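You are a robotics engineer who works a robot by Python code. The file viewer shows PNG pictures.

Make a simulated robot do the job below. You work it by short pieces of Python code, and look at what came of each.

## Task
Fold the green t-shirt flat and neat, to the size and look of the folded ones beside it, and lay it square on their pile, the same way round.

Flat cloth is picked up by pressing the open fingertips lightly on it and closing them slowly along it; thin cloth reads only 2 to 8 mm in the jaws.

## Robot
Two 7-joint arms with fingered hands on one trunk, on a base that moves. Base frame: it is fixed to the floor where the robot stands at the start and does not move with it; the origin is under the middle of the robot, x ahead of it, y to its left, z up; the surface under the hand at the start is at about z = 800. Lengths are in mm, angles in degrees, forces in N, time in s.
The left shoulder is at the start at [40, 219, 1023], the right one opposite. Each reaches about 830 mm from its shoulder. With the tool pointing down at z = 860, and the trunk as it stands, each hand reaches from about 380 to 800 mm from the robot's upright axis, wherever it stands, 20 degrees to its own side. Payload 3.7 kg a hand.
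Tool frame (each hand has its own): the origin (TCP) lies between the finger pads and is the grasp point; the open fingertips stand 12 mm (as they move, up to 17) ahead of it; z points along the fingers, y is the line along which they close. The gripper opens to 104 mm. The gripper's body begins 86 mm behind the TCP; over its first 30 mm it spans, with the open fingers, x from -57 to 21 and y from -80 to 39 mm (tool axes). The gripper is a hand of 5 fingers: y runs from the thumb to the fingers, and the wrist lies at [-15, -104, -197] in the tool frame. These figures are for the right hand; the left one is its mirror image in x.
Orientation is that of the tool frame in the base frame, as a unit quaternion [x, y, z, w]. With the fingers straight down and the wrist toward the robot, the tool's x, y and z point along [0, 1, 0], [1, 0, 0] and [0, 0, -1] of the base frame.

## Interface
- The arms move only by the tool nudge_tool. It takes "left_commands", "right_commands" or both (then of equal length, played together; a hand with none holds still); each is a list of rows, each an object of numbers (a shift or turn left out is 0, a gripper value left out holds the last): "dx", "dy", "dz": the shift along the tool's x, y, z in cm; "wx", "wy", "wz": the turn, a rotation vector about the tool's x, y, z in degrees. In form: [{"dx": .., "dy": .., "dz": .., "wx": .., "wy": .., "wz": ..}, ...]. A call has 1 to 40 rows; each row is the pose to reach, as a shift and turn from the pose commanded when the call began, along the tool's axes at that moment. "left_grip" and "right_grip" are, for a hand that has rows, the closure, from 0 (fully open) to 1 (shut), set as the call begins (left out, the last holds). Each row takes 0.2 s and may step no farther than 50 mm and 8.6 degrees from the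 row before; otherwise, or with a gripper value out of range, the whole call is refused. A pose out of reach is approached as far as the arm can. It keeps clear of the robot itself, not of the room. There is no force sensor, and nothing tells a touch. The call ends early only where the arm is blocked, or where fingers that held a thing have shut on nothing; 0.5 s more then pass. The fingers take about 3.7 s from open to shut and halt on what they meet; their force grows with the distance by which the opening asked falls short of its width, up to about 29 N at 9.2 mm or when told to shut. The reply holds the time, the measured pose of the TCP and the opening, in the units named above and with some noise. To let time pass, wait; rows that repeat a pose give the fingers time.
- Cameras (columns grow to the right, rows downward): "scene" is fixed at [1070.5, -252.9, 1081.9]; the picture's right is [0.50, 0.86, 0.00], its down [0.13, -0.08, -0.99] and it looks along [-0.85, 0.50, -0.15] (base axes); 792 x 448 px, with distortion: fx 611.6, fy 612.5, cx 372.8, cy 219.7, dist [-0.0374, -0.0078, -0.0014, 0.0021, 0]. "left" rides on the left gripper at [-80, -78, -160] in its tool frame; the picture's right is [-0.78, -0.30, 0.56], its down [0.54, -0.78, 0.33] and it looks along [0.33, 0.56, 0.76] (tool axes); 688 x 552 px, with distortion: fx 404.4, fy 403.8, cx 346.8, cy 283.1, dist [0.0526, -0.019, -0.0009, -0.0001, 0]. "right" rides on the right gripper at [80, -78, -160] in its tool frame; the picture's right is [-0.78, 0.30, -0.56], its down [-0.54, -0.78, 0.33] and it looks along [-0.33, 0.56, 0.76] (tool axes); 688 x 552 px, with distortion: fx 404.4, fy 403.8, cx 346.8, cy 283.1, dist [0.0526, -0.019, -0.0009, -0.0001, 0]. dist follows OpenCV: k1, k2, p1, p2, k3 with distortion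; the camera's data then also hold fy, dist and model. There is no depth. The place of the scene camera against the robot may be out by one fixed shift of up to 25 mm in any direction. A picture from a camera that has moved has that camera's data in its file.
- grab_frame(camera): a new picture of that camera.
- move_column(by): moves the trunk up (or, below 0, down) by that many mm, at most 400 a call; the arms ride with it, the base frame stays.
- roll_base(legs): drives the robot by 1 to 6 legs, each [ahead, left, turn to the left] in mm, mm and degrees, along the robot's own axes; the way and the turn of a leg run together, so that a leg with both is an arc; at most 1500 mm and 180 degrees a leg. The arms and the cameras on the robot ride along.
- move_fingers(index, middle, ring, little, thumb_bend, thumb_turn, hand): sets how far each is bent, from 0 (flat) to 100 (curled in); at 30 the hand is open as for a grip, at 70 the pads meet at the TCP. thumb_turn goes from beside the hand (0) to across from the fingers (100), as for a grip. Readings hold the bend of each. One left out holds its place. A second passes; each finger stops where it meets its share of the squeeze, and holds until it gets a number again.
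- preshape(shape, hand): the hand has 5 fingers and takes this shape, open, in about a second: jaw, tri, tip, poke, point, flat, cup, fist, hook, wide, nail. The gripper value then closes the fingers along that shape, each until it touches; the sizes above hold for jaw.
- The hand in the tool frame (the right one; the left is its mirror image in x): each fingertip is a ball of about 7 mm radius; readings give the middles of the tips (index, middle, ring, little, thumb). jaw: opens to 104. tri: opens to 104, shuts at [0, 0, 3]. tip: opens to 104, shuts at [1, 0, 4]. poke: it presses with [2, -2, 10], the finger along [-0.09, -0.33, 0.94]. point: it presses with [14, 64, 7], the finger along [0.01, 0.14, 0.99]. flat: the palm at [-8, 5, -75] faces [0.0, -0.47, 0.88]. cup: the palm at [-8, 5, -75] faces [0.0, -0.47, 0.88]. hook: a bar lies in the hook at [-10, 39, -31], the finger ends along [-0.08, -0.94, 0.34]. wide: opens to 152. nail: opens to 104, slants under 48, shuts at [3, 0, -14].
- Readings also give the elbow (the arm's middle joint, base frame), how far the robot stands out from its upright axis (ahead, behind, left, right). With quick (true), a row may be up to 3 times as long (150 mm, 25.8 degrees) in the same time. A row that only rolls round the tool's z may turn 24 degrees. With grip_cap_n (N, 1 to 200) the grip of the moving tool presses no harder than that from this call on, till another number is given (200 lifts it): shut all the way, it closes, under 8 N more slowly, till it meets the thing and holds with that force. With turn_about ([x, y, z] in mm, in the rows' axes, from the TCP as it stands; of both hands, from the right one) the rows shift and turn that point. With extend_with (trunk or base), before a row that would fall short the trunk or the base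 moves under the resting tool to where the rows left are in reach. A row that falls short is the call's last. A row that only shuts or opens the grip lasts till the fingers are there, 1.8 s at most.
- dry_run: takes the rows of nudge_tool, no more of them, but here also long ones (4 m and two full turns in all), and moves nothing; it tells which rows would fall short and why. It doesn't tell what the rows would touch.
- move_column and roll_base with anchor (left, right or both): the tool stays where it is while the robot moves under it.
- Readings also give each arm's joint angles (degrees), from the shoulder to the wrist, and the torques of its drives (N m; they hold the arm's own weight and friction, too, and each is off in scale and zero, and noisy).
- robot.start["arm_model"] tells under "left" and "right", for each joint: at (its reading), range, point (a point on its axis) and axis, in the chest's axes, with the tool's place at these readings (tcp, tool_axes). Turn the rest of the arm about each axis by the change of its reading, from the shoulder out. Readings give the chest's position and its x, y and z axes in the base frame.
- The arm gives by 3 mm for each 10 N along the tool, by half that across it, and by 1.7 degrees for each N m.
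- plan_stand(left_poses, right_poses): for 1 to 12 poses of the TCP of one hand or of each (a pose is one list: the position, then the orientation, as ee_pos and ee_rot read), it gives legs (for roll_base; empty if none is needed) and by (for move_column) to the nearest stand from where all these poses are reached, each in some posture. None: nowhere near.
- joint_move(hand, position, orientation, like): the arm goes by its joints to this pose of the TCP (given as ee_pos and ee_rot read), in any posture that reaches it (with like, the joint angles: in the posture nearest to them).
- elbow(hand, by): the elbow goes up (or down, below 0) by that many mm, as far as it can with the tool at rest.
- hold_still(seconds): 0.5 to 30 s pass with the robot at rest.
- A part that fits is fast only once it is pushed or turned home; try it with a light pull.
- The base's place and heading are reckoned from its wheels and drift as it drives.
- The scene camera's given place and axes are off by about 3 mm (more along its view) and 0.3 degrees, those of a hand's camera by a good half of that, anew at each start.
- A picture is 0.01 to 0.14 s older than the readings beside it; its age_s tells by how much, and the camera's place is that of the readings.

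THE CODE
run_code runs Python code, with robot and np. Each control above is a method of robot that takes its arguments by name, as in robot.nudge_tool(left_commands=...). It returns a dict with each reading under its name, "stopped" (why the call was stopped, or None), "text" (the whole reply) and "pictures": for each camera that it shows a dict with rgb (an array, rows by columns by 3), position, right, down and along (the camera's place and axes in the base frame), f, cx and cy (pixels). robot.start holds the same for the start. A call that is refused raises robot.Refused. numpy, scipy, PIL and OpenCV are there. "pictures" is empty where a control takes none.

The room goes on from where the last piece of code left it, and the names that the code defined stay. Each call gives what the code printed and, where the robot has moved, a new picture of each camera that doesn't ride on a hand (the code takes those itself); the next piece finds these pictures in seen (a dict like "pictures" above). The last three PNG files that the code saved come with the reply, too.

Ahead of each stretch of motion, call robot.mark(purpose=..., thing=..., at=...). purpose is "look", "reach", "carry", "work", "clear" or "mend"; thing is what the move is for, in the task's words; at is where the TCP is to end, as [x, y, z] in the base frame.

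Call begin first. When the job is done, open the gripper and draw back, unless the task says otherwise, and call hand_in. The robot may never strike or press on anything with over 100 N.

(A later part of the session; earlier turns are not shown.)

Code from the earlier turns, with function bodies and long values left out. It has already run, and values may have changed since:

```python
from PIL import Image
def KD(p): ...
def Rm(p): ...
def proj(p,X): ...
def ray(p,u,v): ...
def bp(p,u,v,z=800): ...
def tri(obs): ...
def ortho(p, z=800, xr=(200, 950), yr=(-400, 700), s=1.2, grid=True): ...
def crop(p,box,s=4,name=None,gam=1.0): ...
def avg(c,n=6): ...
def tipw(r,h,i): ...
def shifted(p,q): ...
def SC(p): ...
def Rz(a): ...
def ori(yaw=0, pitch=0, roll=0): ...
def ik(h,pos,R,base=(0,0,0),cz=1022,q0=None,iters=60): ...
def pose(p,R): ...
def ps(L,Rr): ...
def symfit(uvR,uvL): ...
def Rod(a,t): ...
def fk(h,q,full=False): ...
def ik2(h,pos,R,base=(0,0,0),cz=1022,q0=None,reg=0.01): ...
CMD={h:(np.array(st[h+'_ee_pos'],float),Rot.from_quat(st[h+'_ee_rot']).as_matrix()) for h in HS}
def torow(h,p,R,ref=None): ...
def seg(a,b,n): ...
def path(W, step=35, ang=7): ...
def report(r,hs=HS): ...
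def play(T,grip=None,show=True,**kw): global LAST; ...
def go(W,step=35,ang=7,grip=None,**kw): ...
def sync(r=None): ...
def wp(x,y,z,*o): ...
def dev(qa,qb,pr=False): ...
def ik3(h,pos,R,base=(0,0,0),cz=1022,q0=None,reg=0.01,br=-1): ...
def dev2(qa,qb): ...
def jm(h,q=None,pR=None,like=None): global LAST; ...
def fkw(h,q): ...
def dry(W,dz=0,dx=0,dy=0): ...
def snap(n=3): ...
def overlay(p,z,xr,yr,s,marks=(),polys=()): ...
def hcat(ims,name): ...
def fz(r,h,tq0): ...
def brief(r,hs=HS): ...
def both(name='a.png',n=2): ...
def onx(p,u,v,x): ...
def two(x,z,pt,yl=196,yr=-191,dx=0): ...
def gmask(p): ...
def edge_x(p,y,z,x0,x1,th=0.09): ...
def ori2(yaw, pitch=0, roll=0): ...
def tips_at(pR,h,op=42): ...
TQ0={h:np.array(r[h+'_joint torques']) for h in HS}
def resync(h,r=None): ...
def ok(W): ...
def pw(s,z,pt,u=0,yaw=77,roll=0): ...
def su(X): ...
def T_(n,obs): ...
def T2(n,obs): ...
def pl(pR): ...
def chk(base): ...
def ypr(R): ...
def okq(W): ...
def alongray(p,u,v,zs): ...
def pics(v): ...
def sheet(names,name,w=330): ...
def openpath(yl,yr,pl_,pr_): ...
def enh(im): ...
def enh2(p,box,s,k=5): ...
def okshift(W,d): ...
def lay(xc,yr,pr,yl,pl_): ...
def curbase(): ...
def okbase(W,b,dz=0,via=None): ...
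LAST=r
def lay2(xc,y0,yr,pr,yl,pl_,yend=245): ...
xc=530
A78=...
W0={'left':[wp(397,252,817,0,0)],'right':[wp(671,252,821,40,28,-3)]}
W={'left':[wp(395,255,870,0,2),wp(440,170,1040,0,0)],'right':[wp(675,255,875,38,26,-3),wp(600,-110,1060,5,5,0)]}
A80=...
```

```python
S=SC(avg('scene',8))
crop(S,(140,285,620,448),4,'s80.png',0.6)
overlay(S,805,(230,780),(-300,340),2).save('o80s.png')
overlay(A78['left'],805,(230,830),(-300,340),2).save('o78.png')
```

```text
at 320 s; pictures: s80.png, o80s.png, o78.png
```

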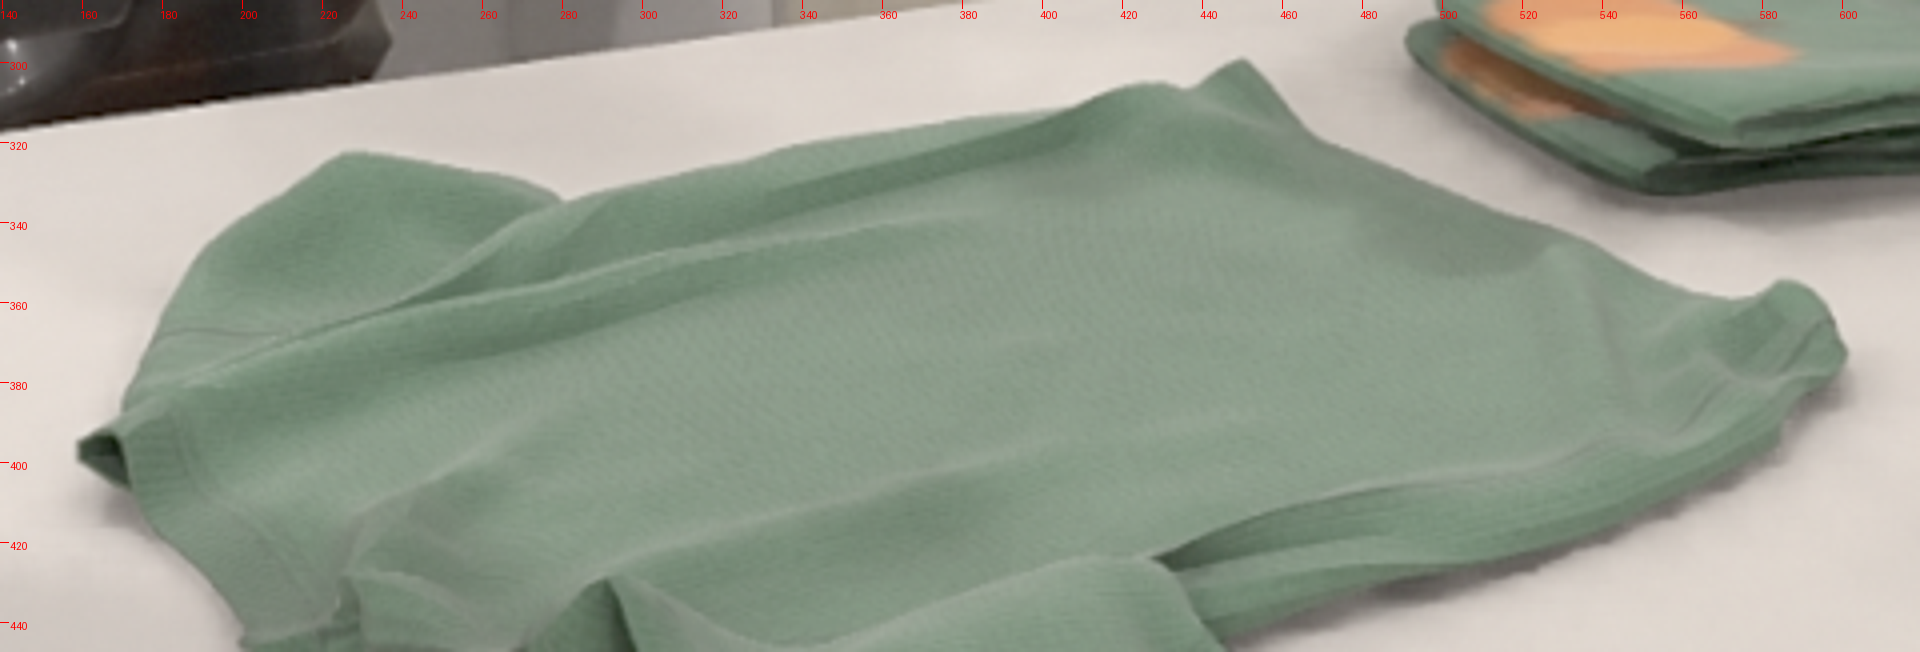

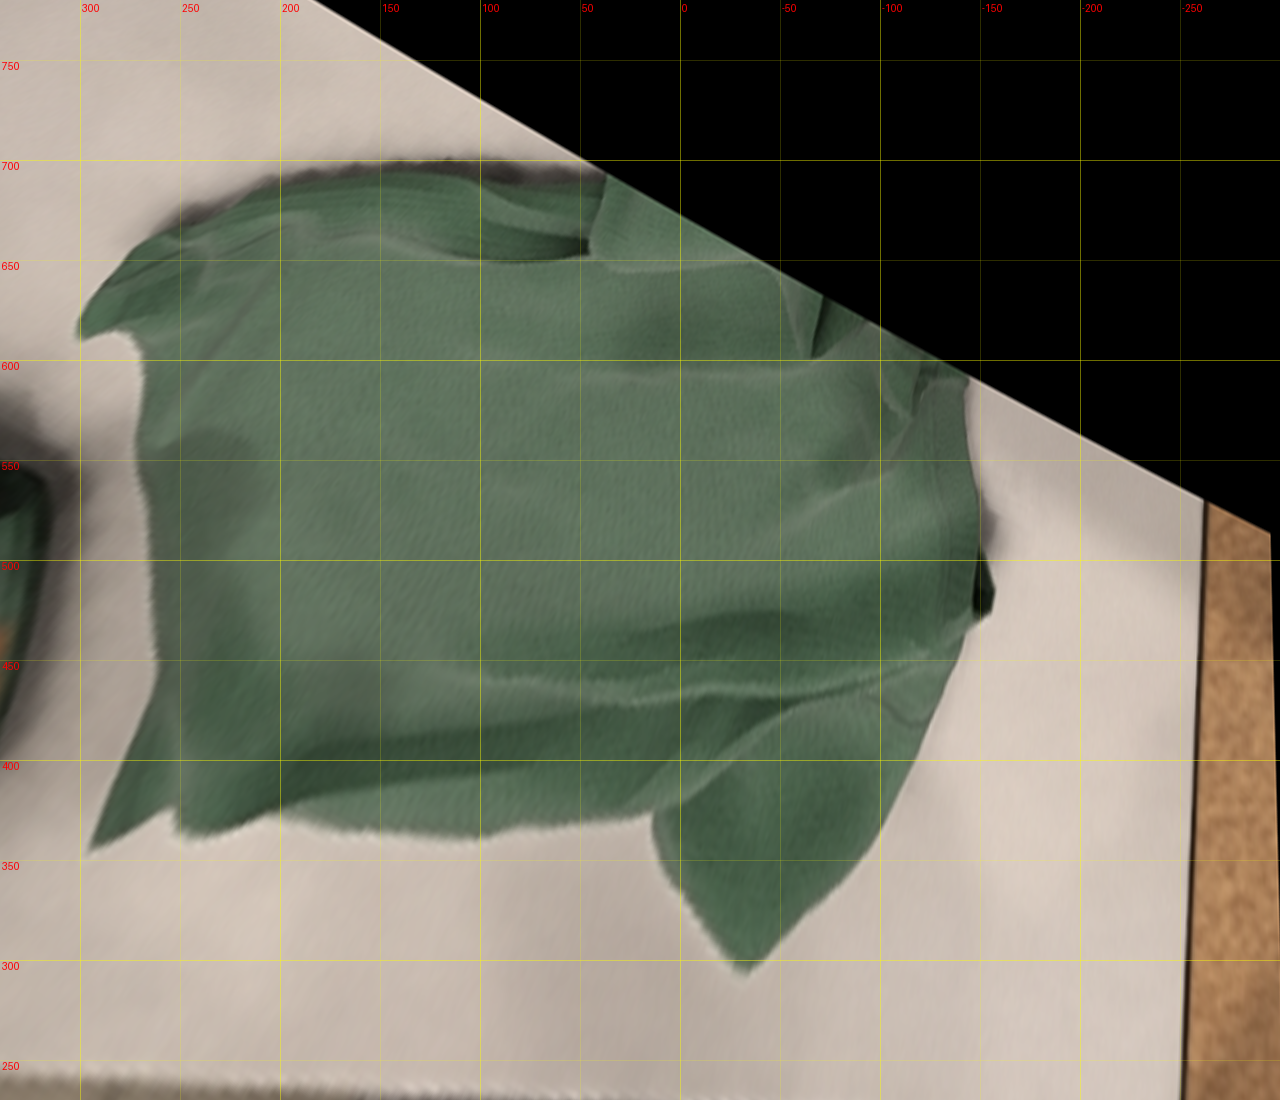

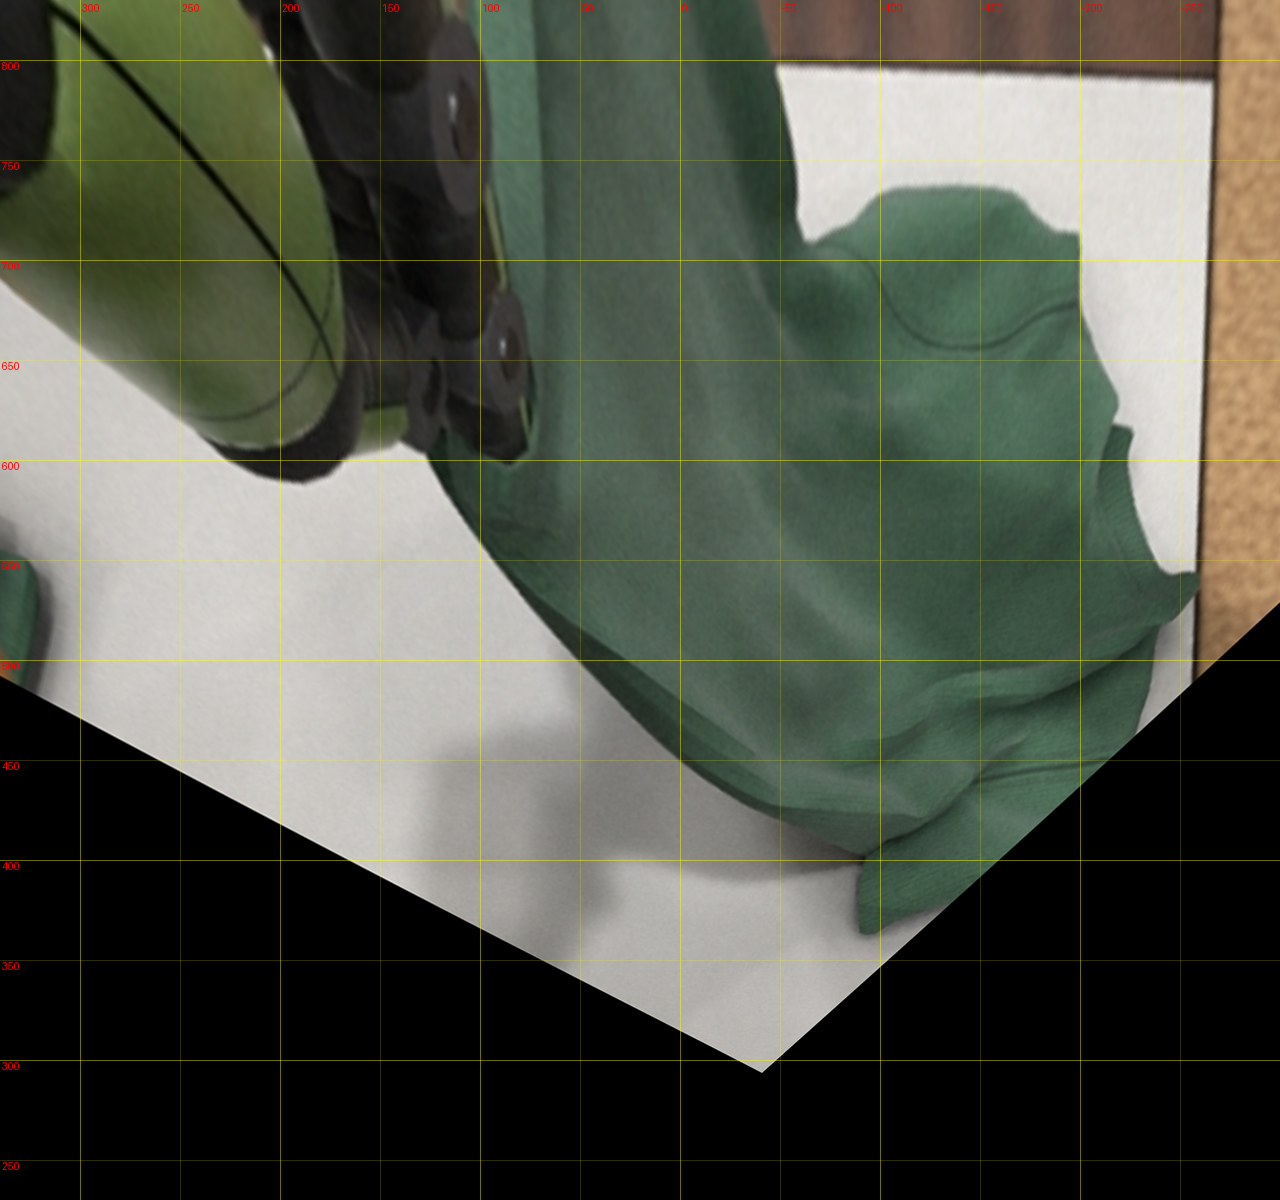

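```python
robot.mark(purpose='mend',thing='green t-shirt, far hem corner and far sleeve',at=[720,-68,815])
W={'left':[wp(668,256,875,0,0)],'right':[wp(722,-66,878,0,0,0)]}
if ok(W):
    r=go(W,step=32,show=False); print(r['stopped'],r['left_joint angles'],r['right_joint angles'])
    TQ0['left']=r['left_joint torques']; TQ0['right']=r['right_joint torques']
    A81=both('a81.png',3)
    hcat([crop(A81['left'],(300,250,600,500),3,None,0.6),crop(A81['right'],(100,250,400,500),3,None,0.6)],'z81.png')
```

```text
None [104.9, 28.2, -109.3, 63.0, 87.7, -53.0, 33.6] [94.6, 17.3, -87.9, 52.9, -114.2, 67.7, -135.0]
at 323 s; pictures: scene, a81.png, z81.png
```

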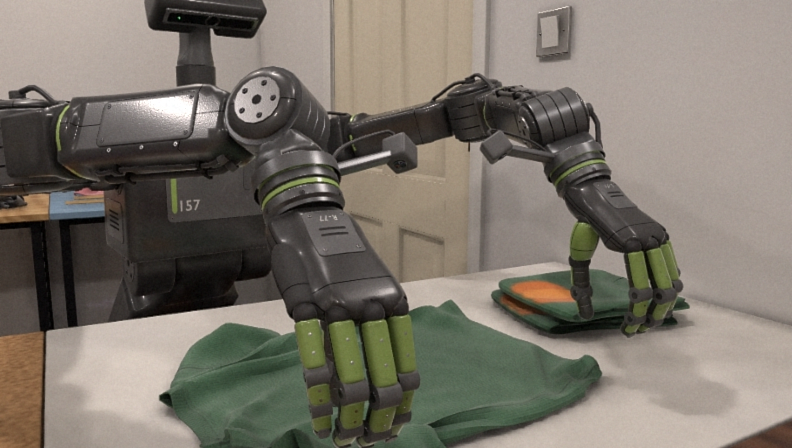

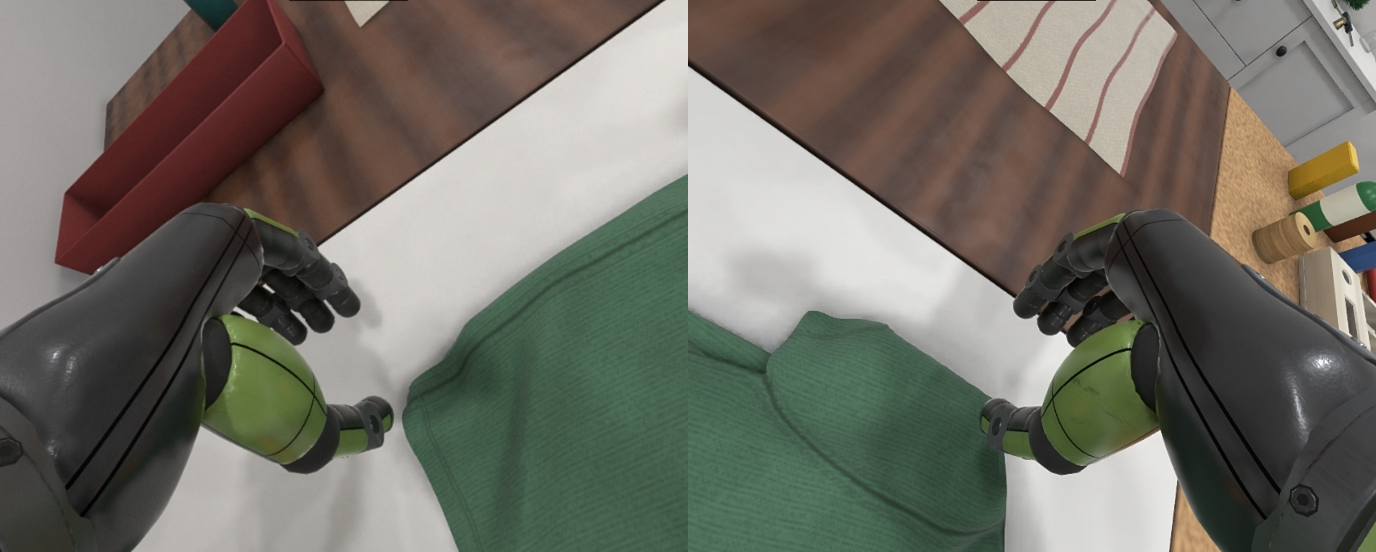

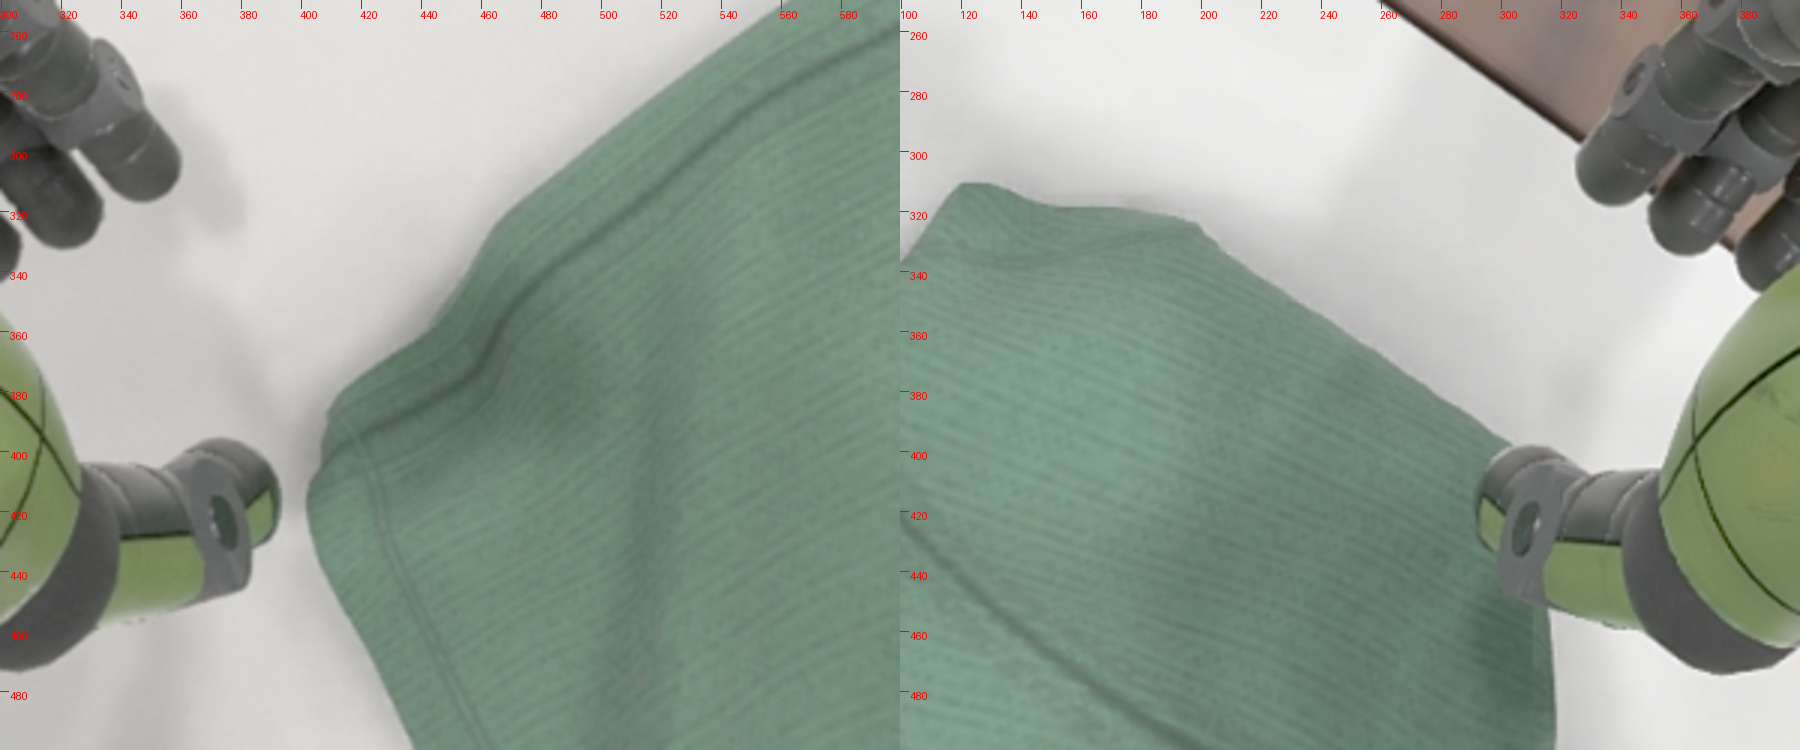

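```python
import inspect
A82=both('a82.png',4)
S82=avg('scene',6)
crop(S82,(200,240,792,448),2.2,'s82.png',0.8)
hcat([overlay(A82['left'],805,(350,800),(-200,330),1.4,marks=[(665,256),(720,-68)]),overlay(A82['right'],805,(350,800),(-200,330),1.4,marks=[(665,256),(720,-68)])],'o82.png')
print(LAST['left_ee_pos'],LAST['right_ee_pos'],LAST['left_fingertips'],LAST['right_fingertips'])
```

```text
[669.3, 255.9, 875.0] [721.3, -65.4, 878.4] [[-6.1, 28.0, 3.2], [11.4, 27.0, 2.9], [27.5, 27.5, 0.0], [41.7, 31.3, -11.6], [0.2, -29.9, 3.1]] [[7.0, 28.4, 4.1], [-11.4, 27.6, 4.0], [-28.5, 28.3, -0.4], [-43.4, 31.5, -12.2], [-0.7, -28.6, 3.3]]
at 323 s; pictures: a82.png, s82.png, o82.png
```

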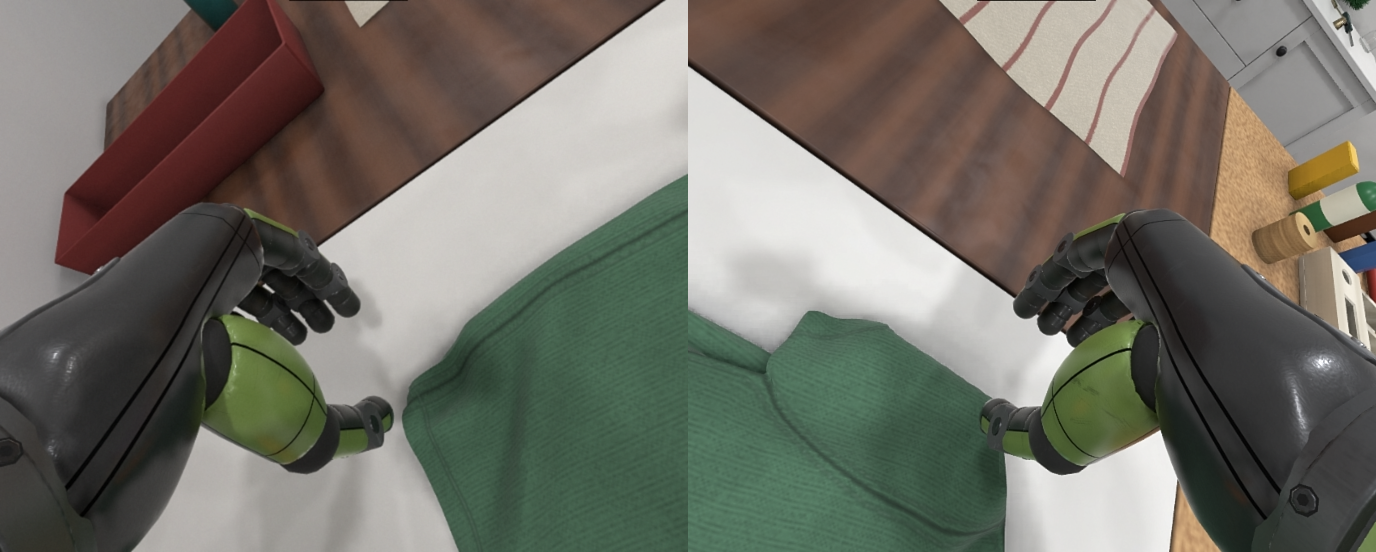

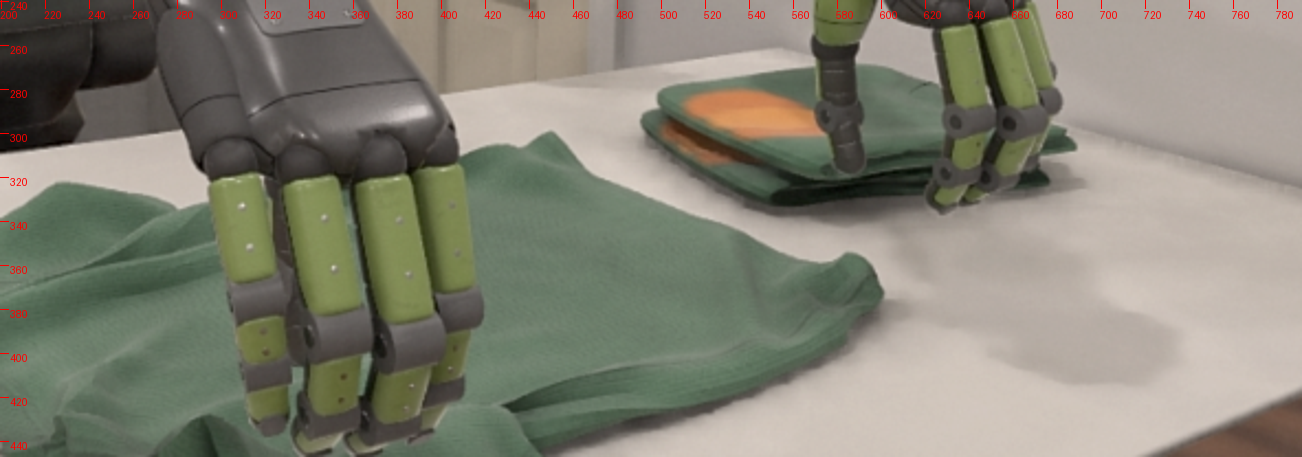

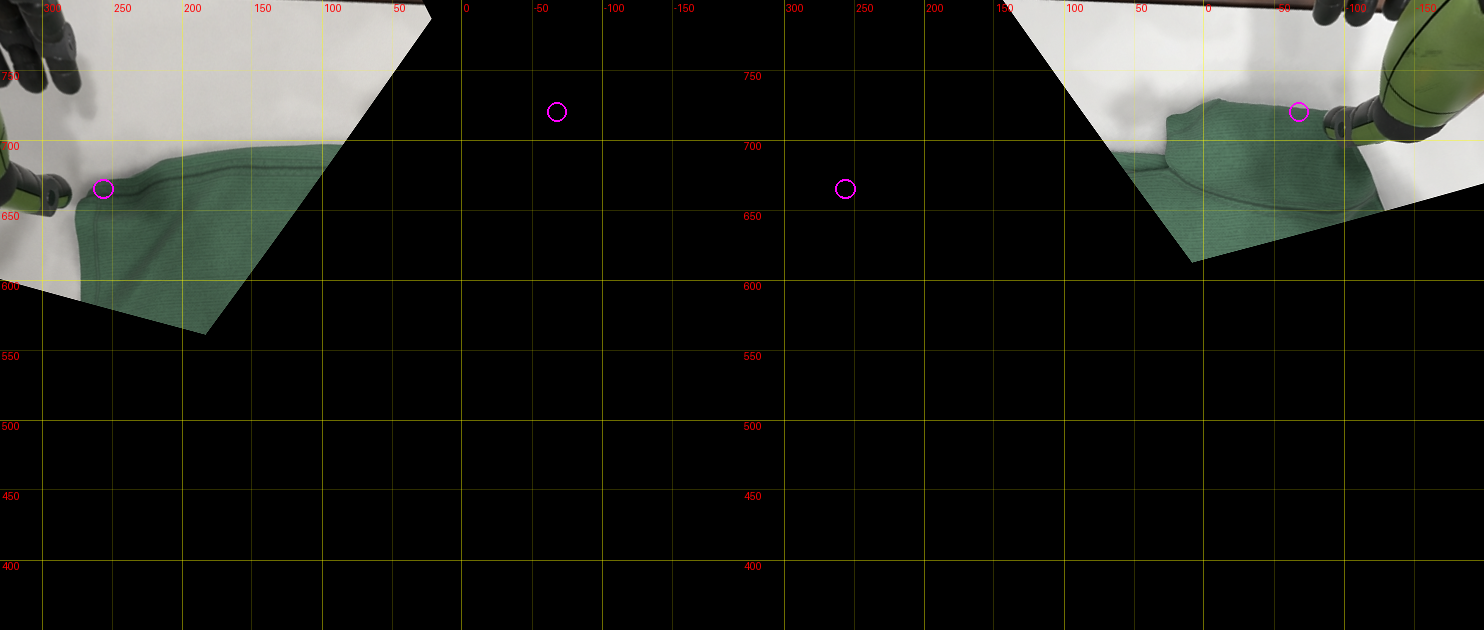

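```python
Image.fromarray(np.hstack([A80['left']['rgb'],A80['right']['rgb']])).save('a80v.png')
hcat([crop(A82['left'],(380,280,560,480),4,None,0.7),crop(S82,(500,320,640,440),5,None,0.7)],'c82.png')
Image.fromarray(S82['rgb']).resize((1584,896)).save('s82f.png')
for uv,uvs in [((408,392),(598,372)),((408,392),(590,357)),((403,415),(587,355)),((465,322),(560,400))]:
    print(tri([(A82['left'],*uv),(S82,*uvs)]))
```

```text
(array([661.23274711, 259.1128834 , 823.62928914]), [array([-2.8, -0.8]), array([-1.4,  0.5])])
(array([655.64282284, 252.44681289, 840.00948872]), [array([-2.1, -0.6]), array([-1. ,  0.4])])
(array([646.49777115, 259.83185045, 838.0587885 ]), [array([-0.4, -0.1]), array([-0.2,  0.1])])
(array([675.17847384, 204.554873  , 814.64294986]), [array([19.5,  3.9]), array([10.2, -3. ])])
at 323 s; pictures: a80v.png, c82.png, s82f.png
```

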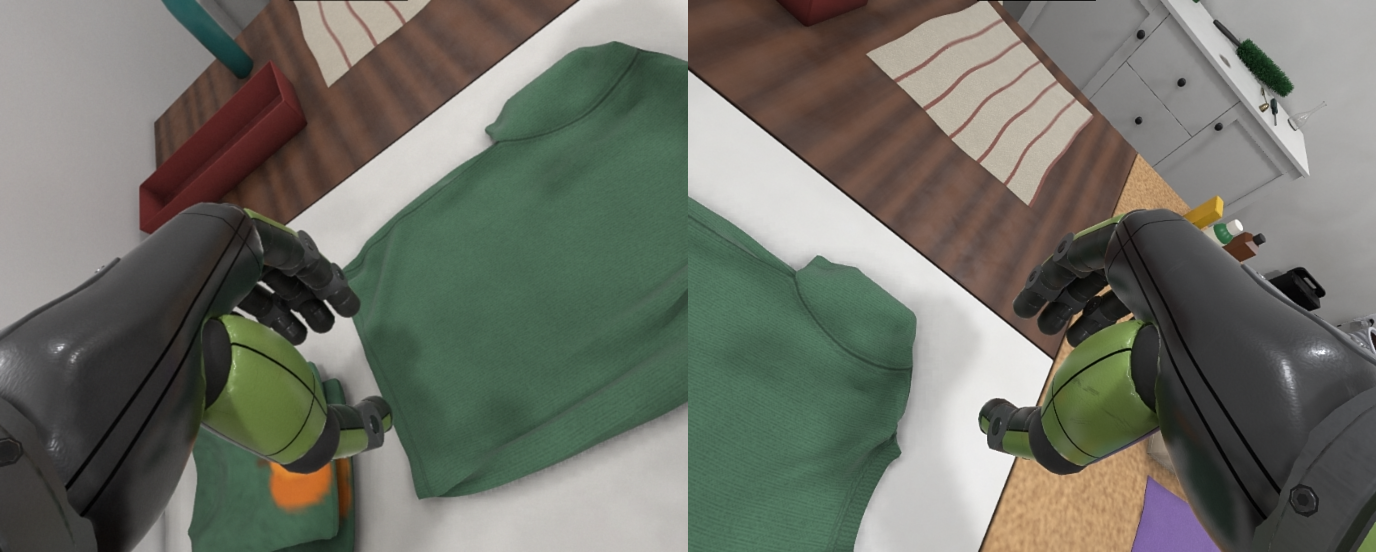

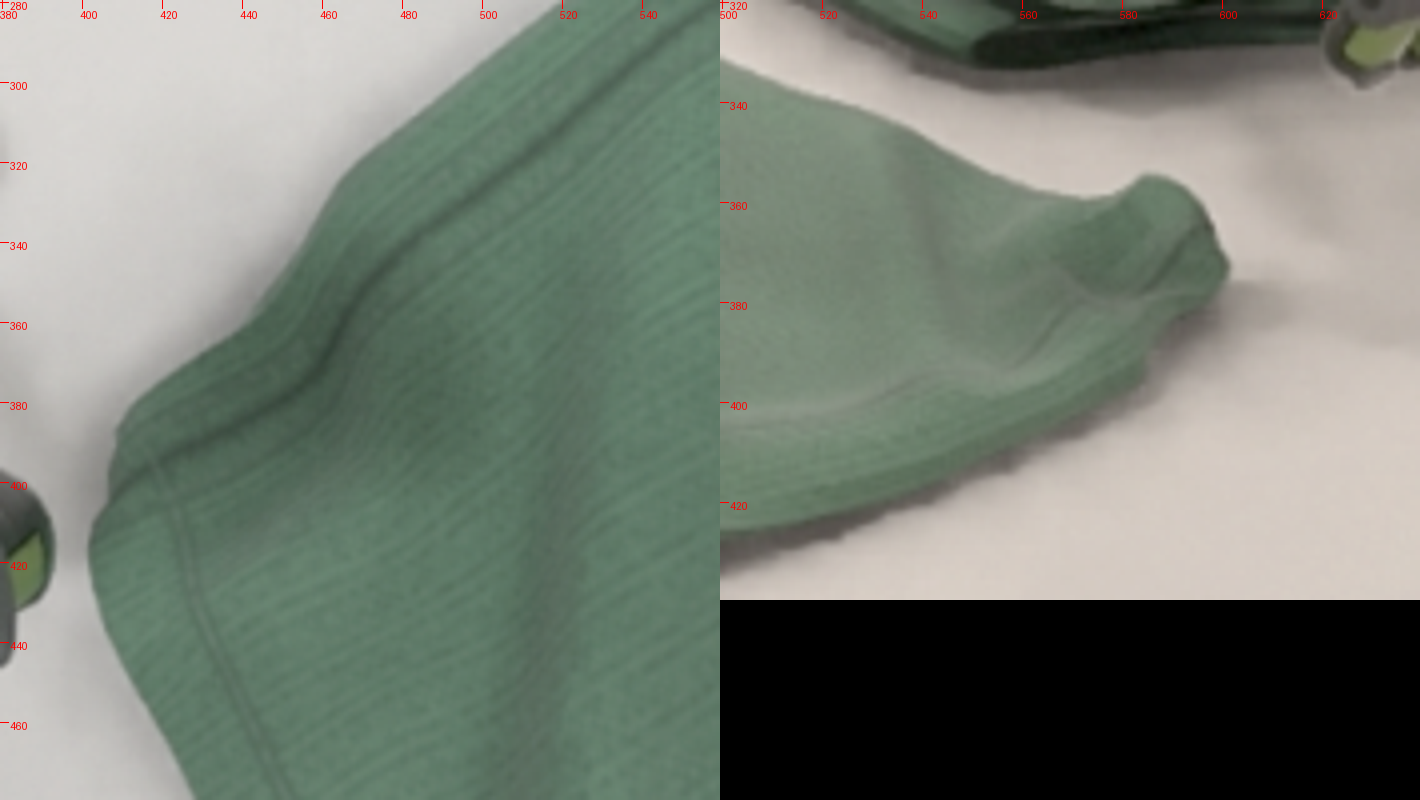

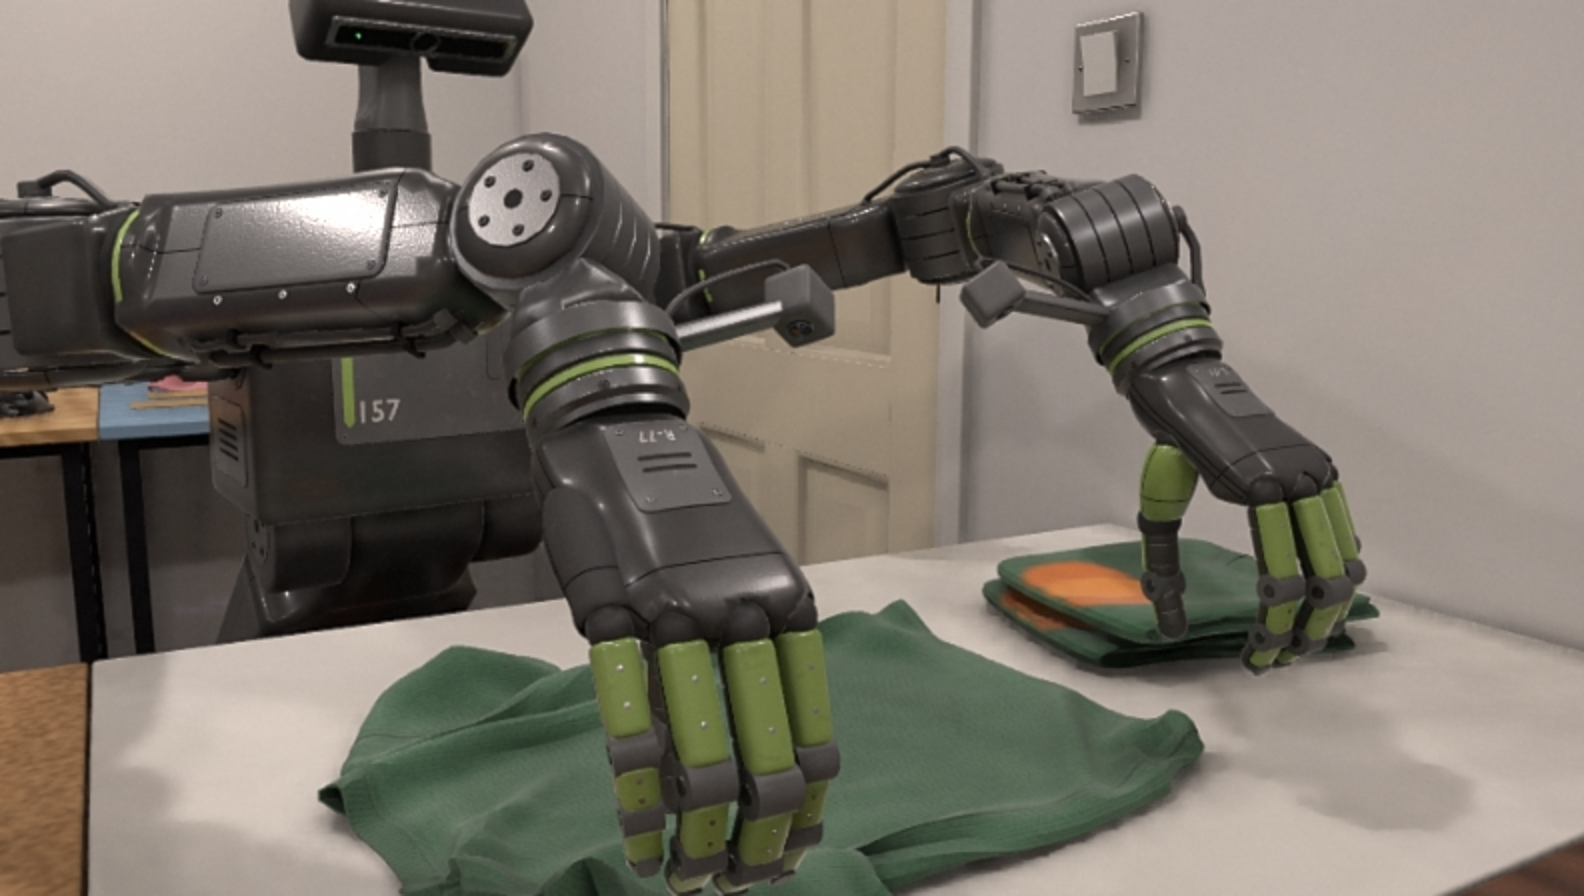

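```python
robot.mark(purpose='mend',thing='green t-shirt: pinch the far side edge at hem and sleeve',at=[675,248,814])
W={'left':[wp(675,248,845,0,0),wp(675,248,815,0,0)],'right':[wp(722,-66,846,0,0),wp(722,-66,817,0,0)]}
print(ok(W))
r=go(W,step=[20,10],show=False); brief(r)
A83=both('a83.png',3)
S83=avg('scene',4); crop(S83,(200,240,792,448),2.2,'s83.png',0.8)
```

```text
True
left cmd z 815.0 pos [675.7, 248.0, 815.1] open 43.1 tq [21.07, 0.44, 9.04, -1.68, -0.32, 0.58, -0.07] F [-1.6  0.4  0.5] tipz [3.2, 2.9, 0.0, -11.6, 3.1]
right cmd z 817.0 pos [721.8, -65.9, 818.8] open 42.5 tq [18.13, 0.24, 4.77, -0.23, -0.43, -0.49, -0.1] F [-0.6  0.9 -1.9] tipz [4.1, 4.0, -0.4, -12.2, 3.3]
at 325 s; pictures: scene, a83.png, s83.png
```

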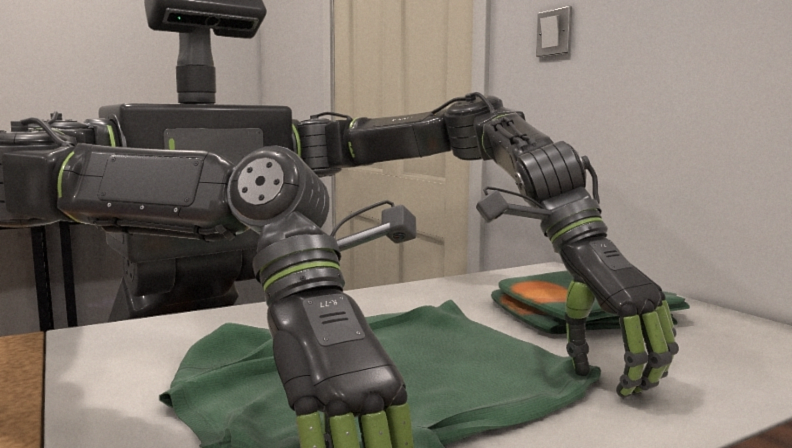

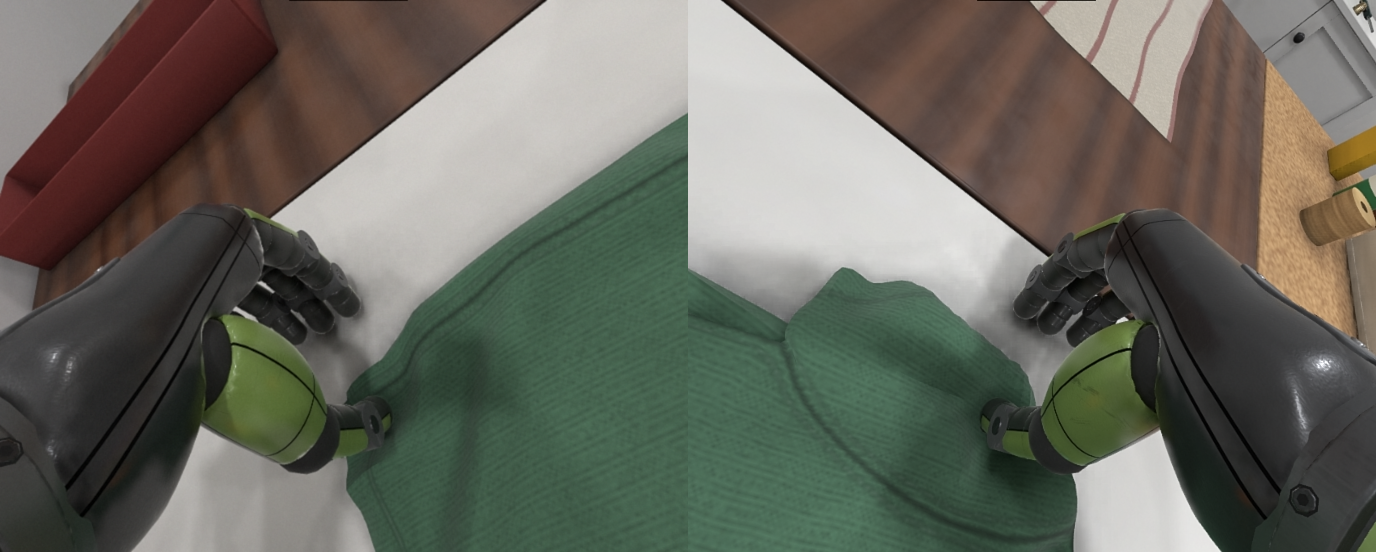

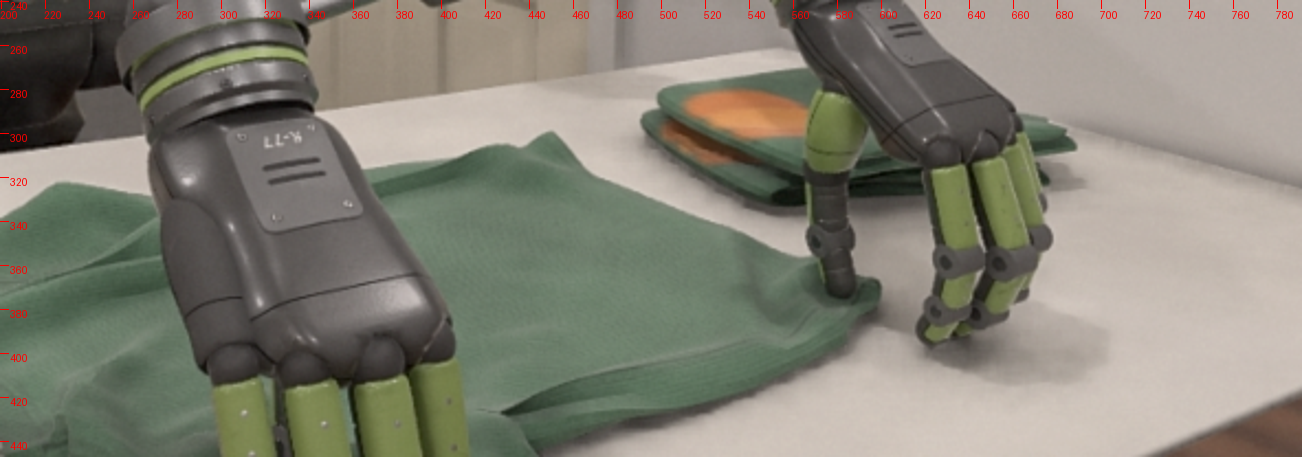

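```python
for uv in [(348,392),(362,372),(385,358),(400,335),(412,308),(347,487),(352,460)]:
    print(uv,bp(A83['left'],*uv,812).round(0))
for uv in [(1031-688,395),(1022-688,368),(990-688,340),(925-688,287),(846-688,268),(1076-688,490),(1072-688,540)]:
    print(uv,bp(A83['right'],*uv,812).round(0))
print(tips_at(CMD['left'],'left',43),tips_at(CMD['right'],'right',43))
hcat([crop(A83['left'],(300,280,500,500),3.2,None,0.7),crop(S83,(540,320,660,420),6,None,0.7)],'c83.png')
```

```text
(348, 392) [665. 259. 812.]
(362, 372) [670. 249. 812.]
(385, 358) [670. 235. 812.]
(400, 335) [676. 224. 812.]
(412, 308) [685. 213. 812.]
(347, 487) [628. 274. 812.]
(352, 460) [637. 268. 812.]
(343, 395) [709. -78. 812.]
(334, 368) [719. -69. 812.]
(302, 340) [723. -48. 812.]
(237, 287) [729.  -9. 812.]
(158, 268) [718.  22. 812.]
(388, 490) [ 680. -116.  812.]
(384, 540) [ 661. -120.  812.]
[[703.8 242.  811. ]
 [703.8 259.  811. ]
 [704.8 275.  814.7]
 [706.8 291.  827. ]
 [646.2 248.  812. ]] [[ 750.8  -60.   813. ]
 [ 750.8  -77.   813. ]
 [ 751.8  -93.   816.7]
 [ 753.8 -109.   829. ]
 [ 693.2  -66.   814. ]]
at 325 s; pictures: c83.png
```

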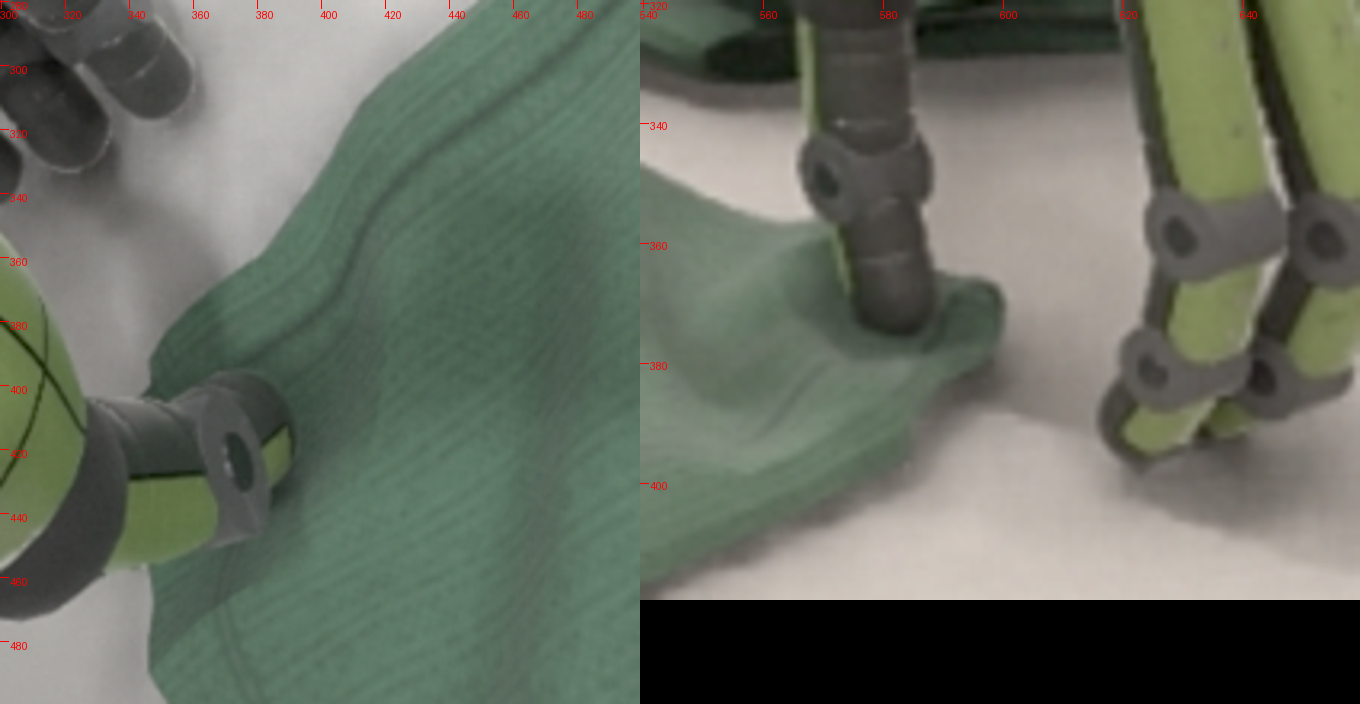

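```python
T={'left':[wp(675,248,813,0,0)]+[wp(675-0.3*i,248,812,0,0) for i in range(9)],
   'right':[wp(722,-66,815,0,0)]+[wp(722-min(i,7)*1.4,-66,813.5,0,0) for i in range(9)]}
r=play(T,grip=1.0,show=False); brief(r)
A84=both('a84.png',3)
S84=avg('scene',4); crop(S84,(200,240,792,448),2.2,'s84.png',0.8)
```

```text
left cmd z 812.0 pos [674.0, 246.8, 814.5] open 0.0 tq [18.37, 0.76, 7.28, -1.5, -0.36, 0.45, -0.05] F [-0.2  0.9 -4.3] tipz [3.9, 4.1, -0.2, -12.0, 3.1]
right cmd z 813.5 pos [711.8, -65.8, 817.6] open 0.0 tq [15.74, 0.9, 3.58, -0.2, -0.3, -0.53, 0.0] F [ 0.1  0.4 -5.7] tipz [5.3, 3.8, 0.6, -11.8, 2.0]
at 329 s; pictures: scene, a84.png, s84.png
```

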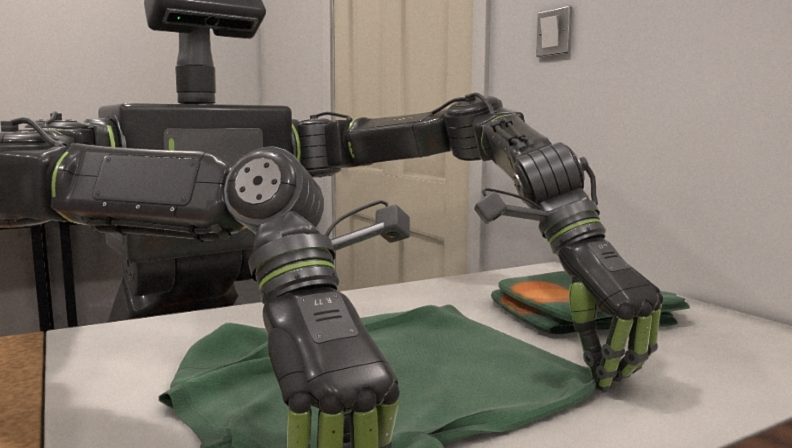

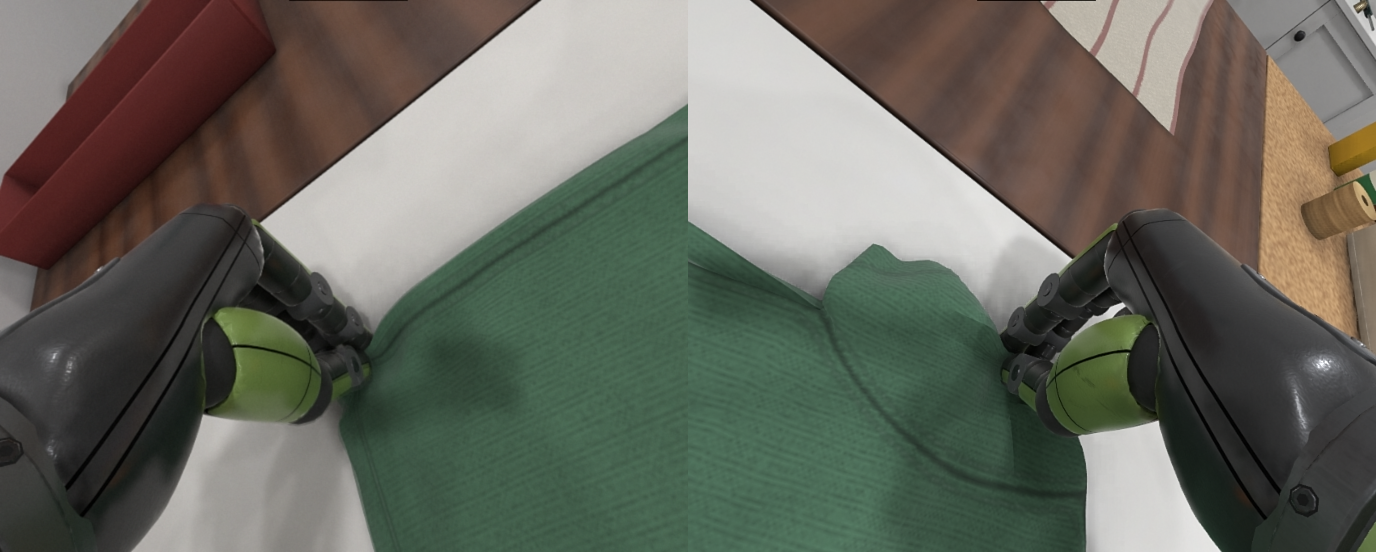

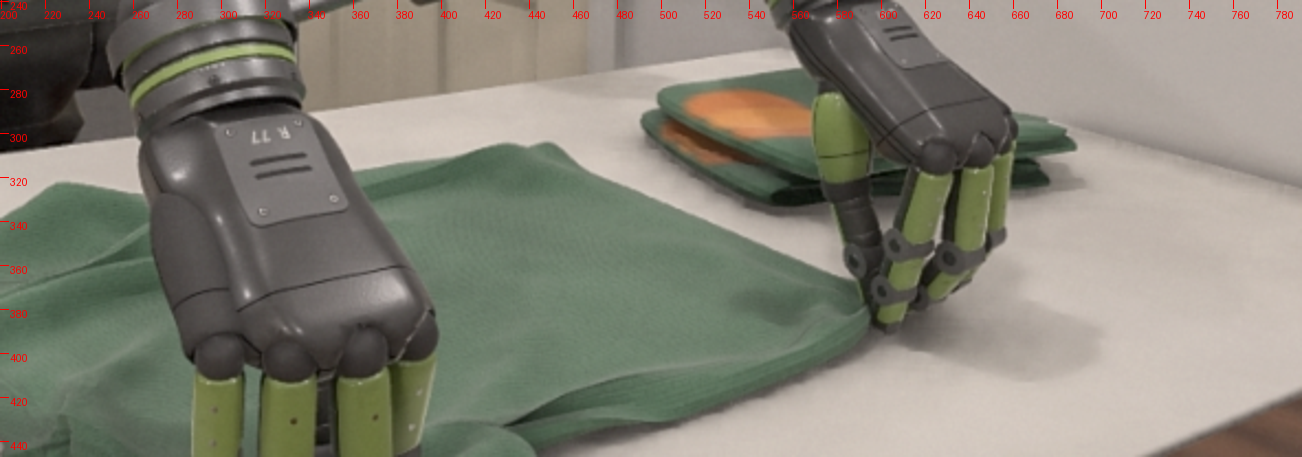

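```python
WL=[wp(672,248,828,0,5),wp(660,250,845,0,14),wp(640,251,855,0,24),wp(618,251,853,0,32),wp(600,251,843,0,38),wp(588,251,830,0,40)]
WR=[wp(710,-66,838,0,5),wp(690,-68,868,0,14),wp(655,-69,888,0,24),wp(615,-69,888,0,32),wp(578,-69,868,0,38),wp(550,-69,835,0,40)]
print(ok({'left':WL,'right':WR}))
```

```text
True
at 329 s; pictures: scene
```

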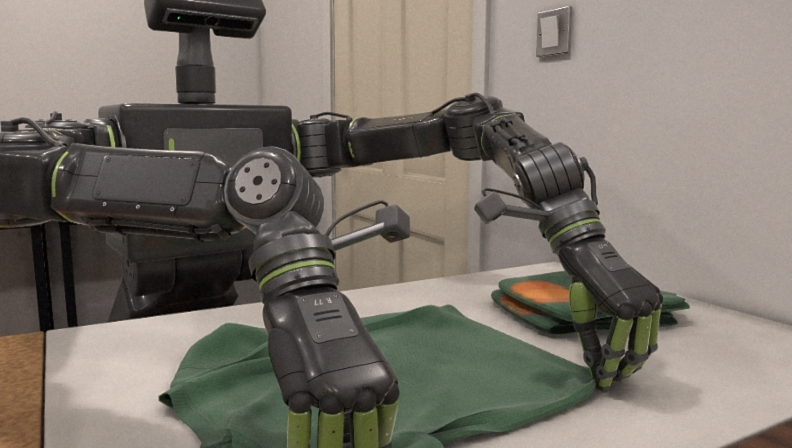

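```python
robot.mark(purpose='mend',thing='green t-shirt: fold the far side in',at=[588,251,830])
r=go({'left':WL[:3],'right':WR[:3]},step=16,ang=5,show=False); brief(r)
A85=both('a85.png',3)
S85=avg('scene',4); crop(S85,(100,200,692,448),2.2,'s85.png',0.8)
```

```text
left cmd z 855.0 pos [641.1, 251.4, 855.4] open 0.0 tq [17.91, -0.23, 10.83, -1.23, -0.65, 0.26, -0.04] F [ 1.1 -2.  -2.7] tipz [5.1, 2.8, -0.2, -12.0, 2.2]
right cmd z 888.0 pos [654.8, -68.3, 888.8] open 0.0 tq [16.13, 0.18, 7.22, -1.2, -1.01, -0.46, 0.02] F [ 5.9  2.6 -3.7] tipz [4.2, 2.7, 0.6, -11.8, -0.3]
at 333 s; pictures: scene, a85.png, s85.png
```

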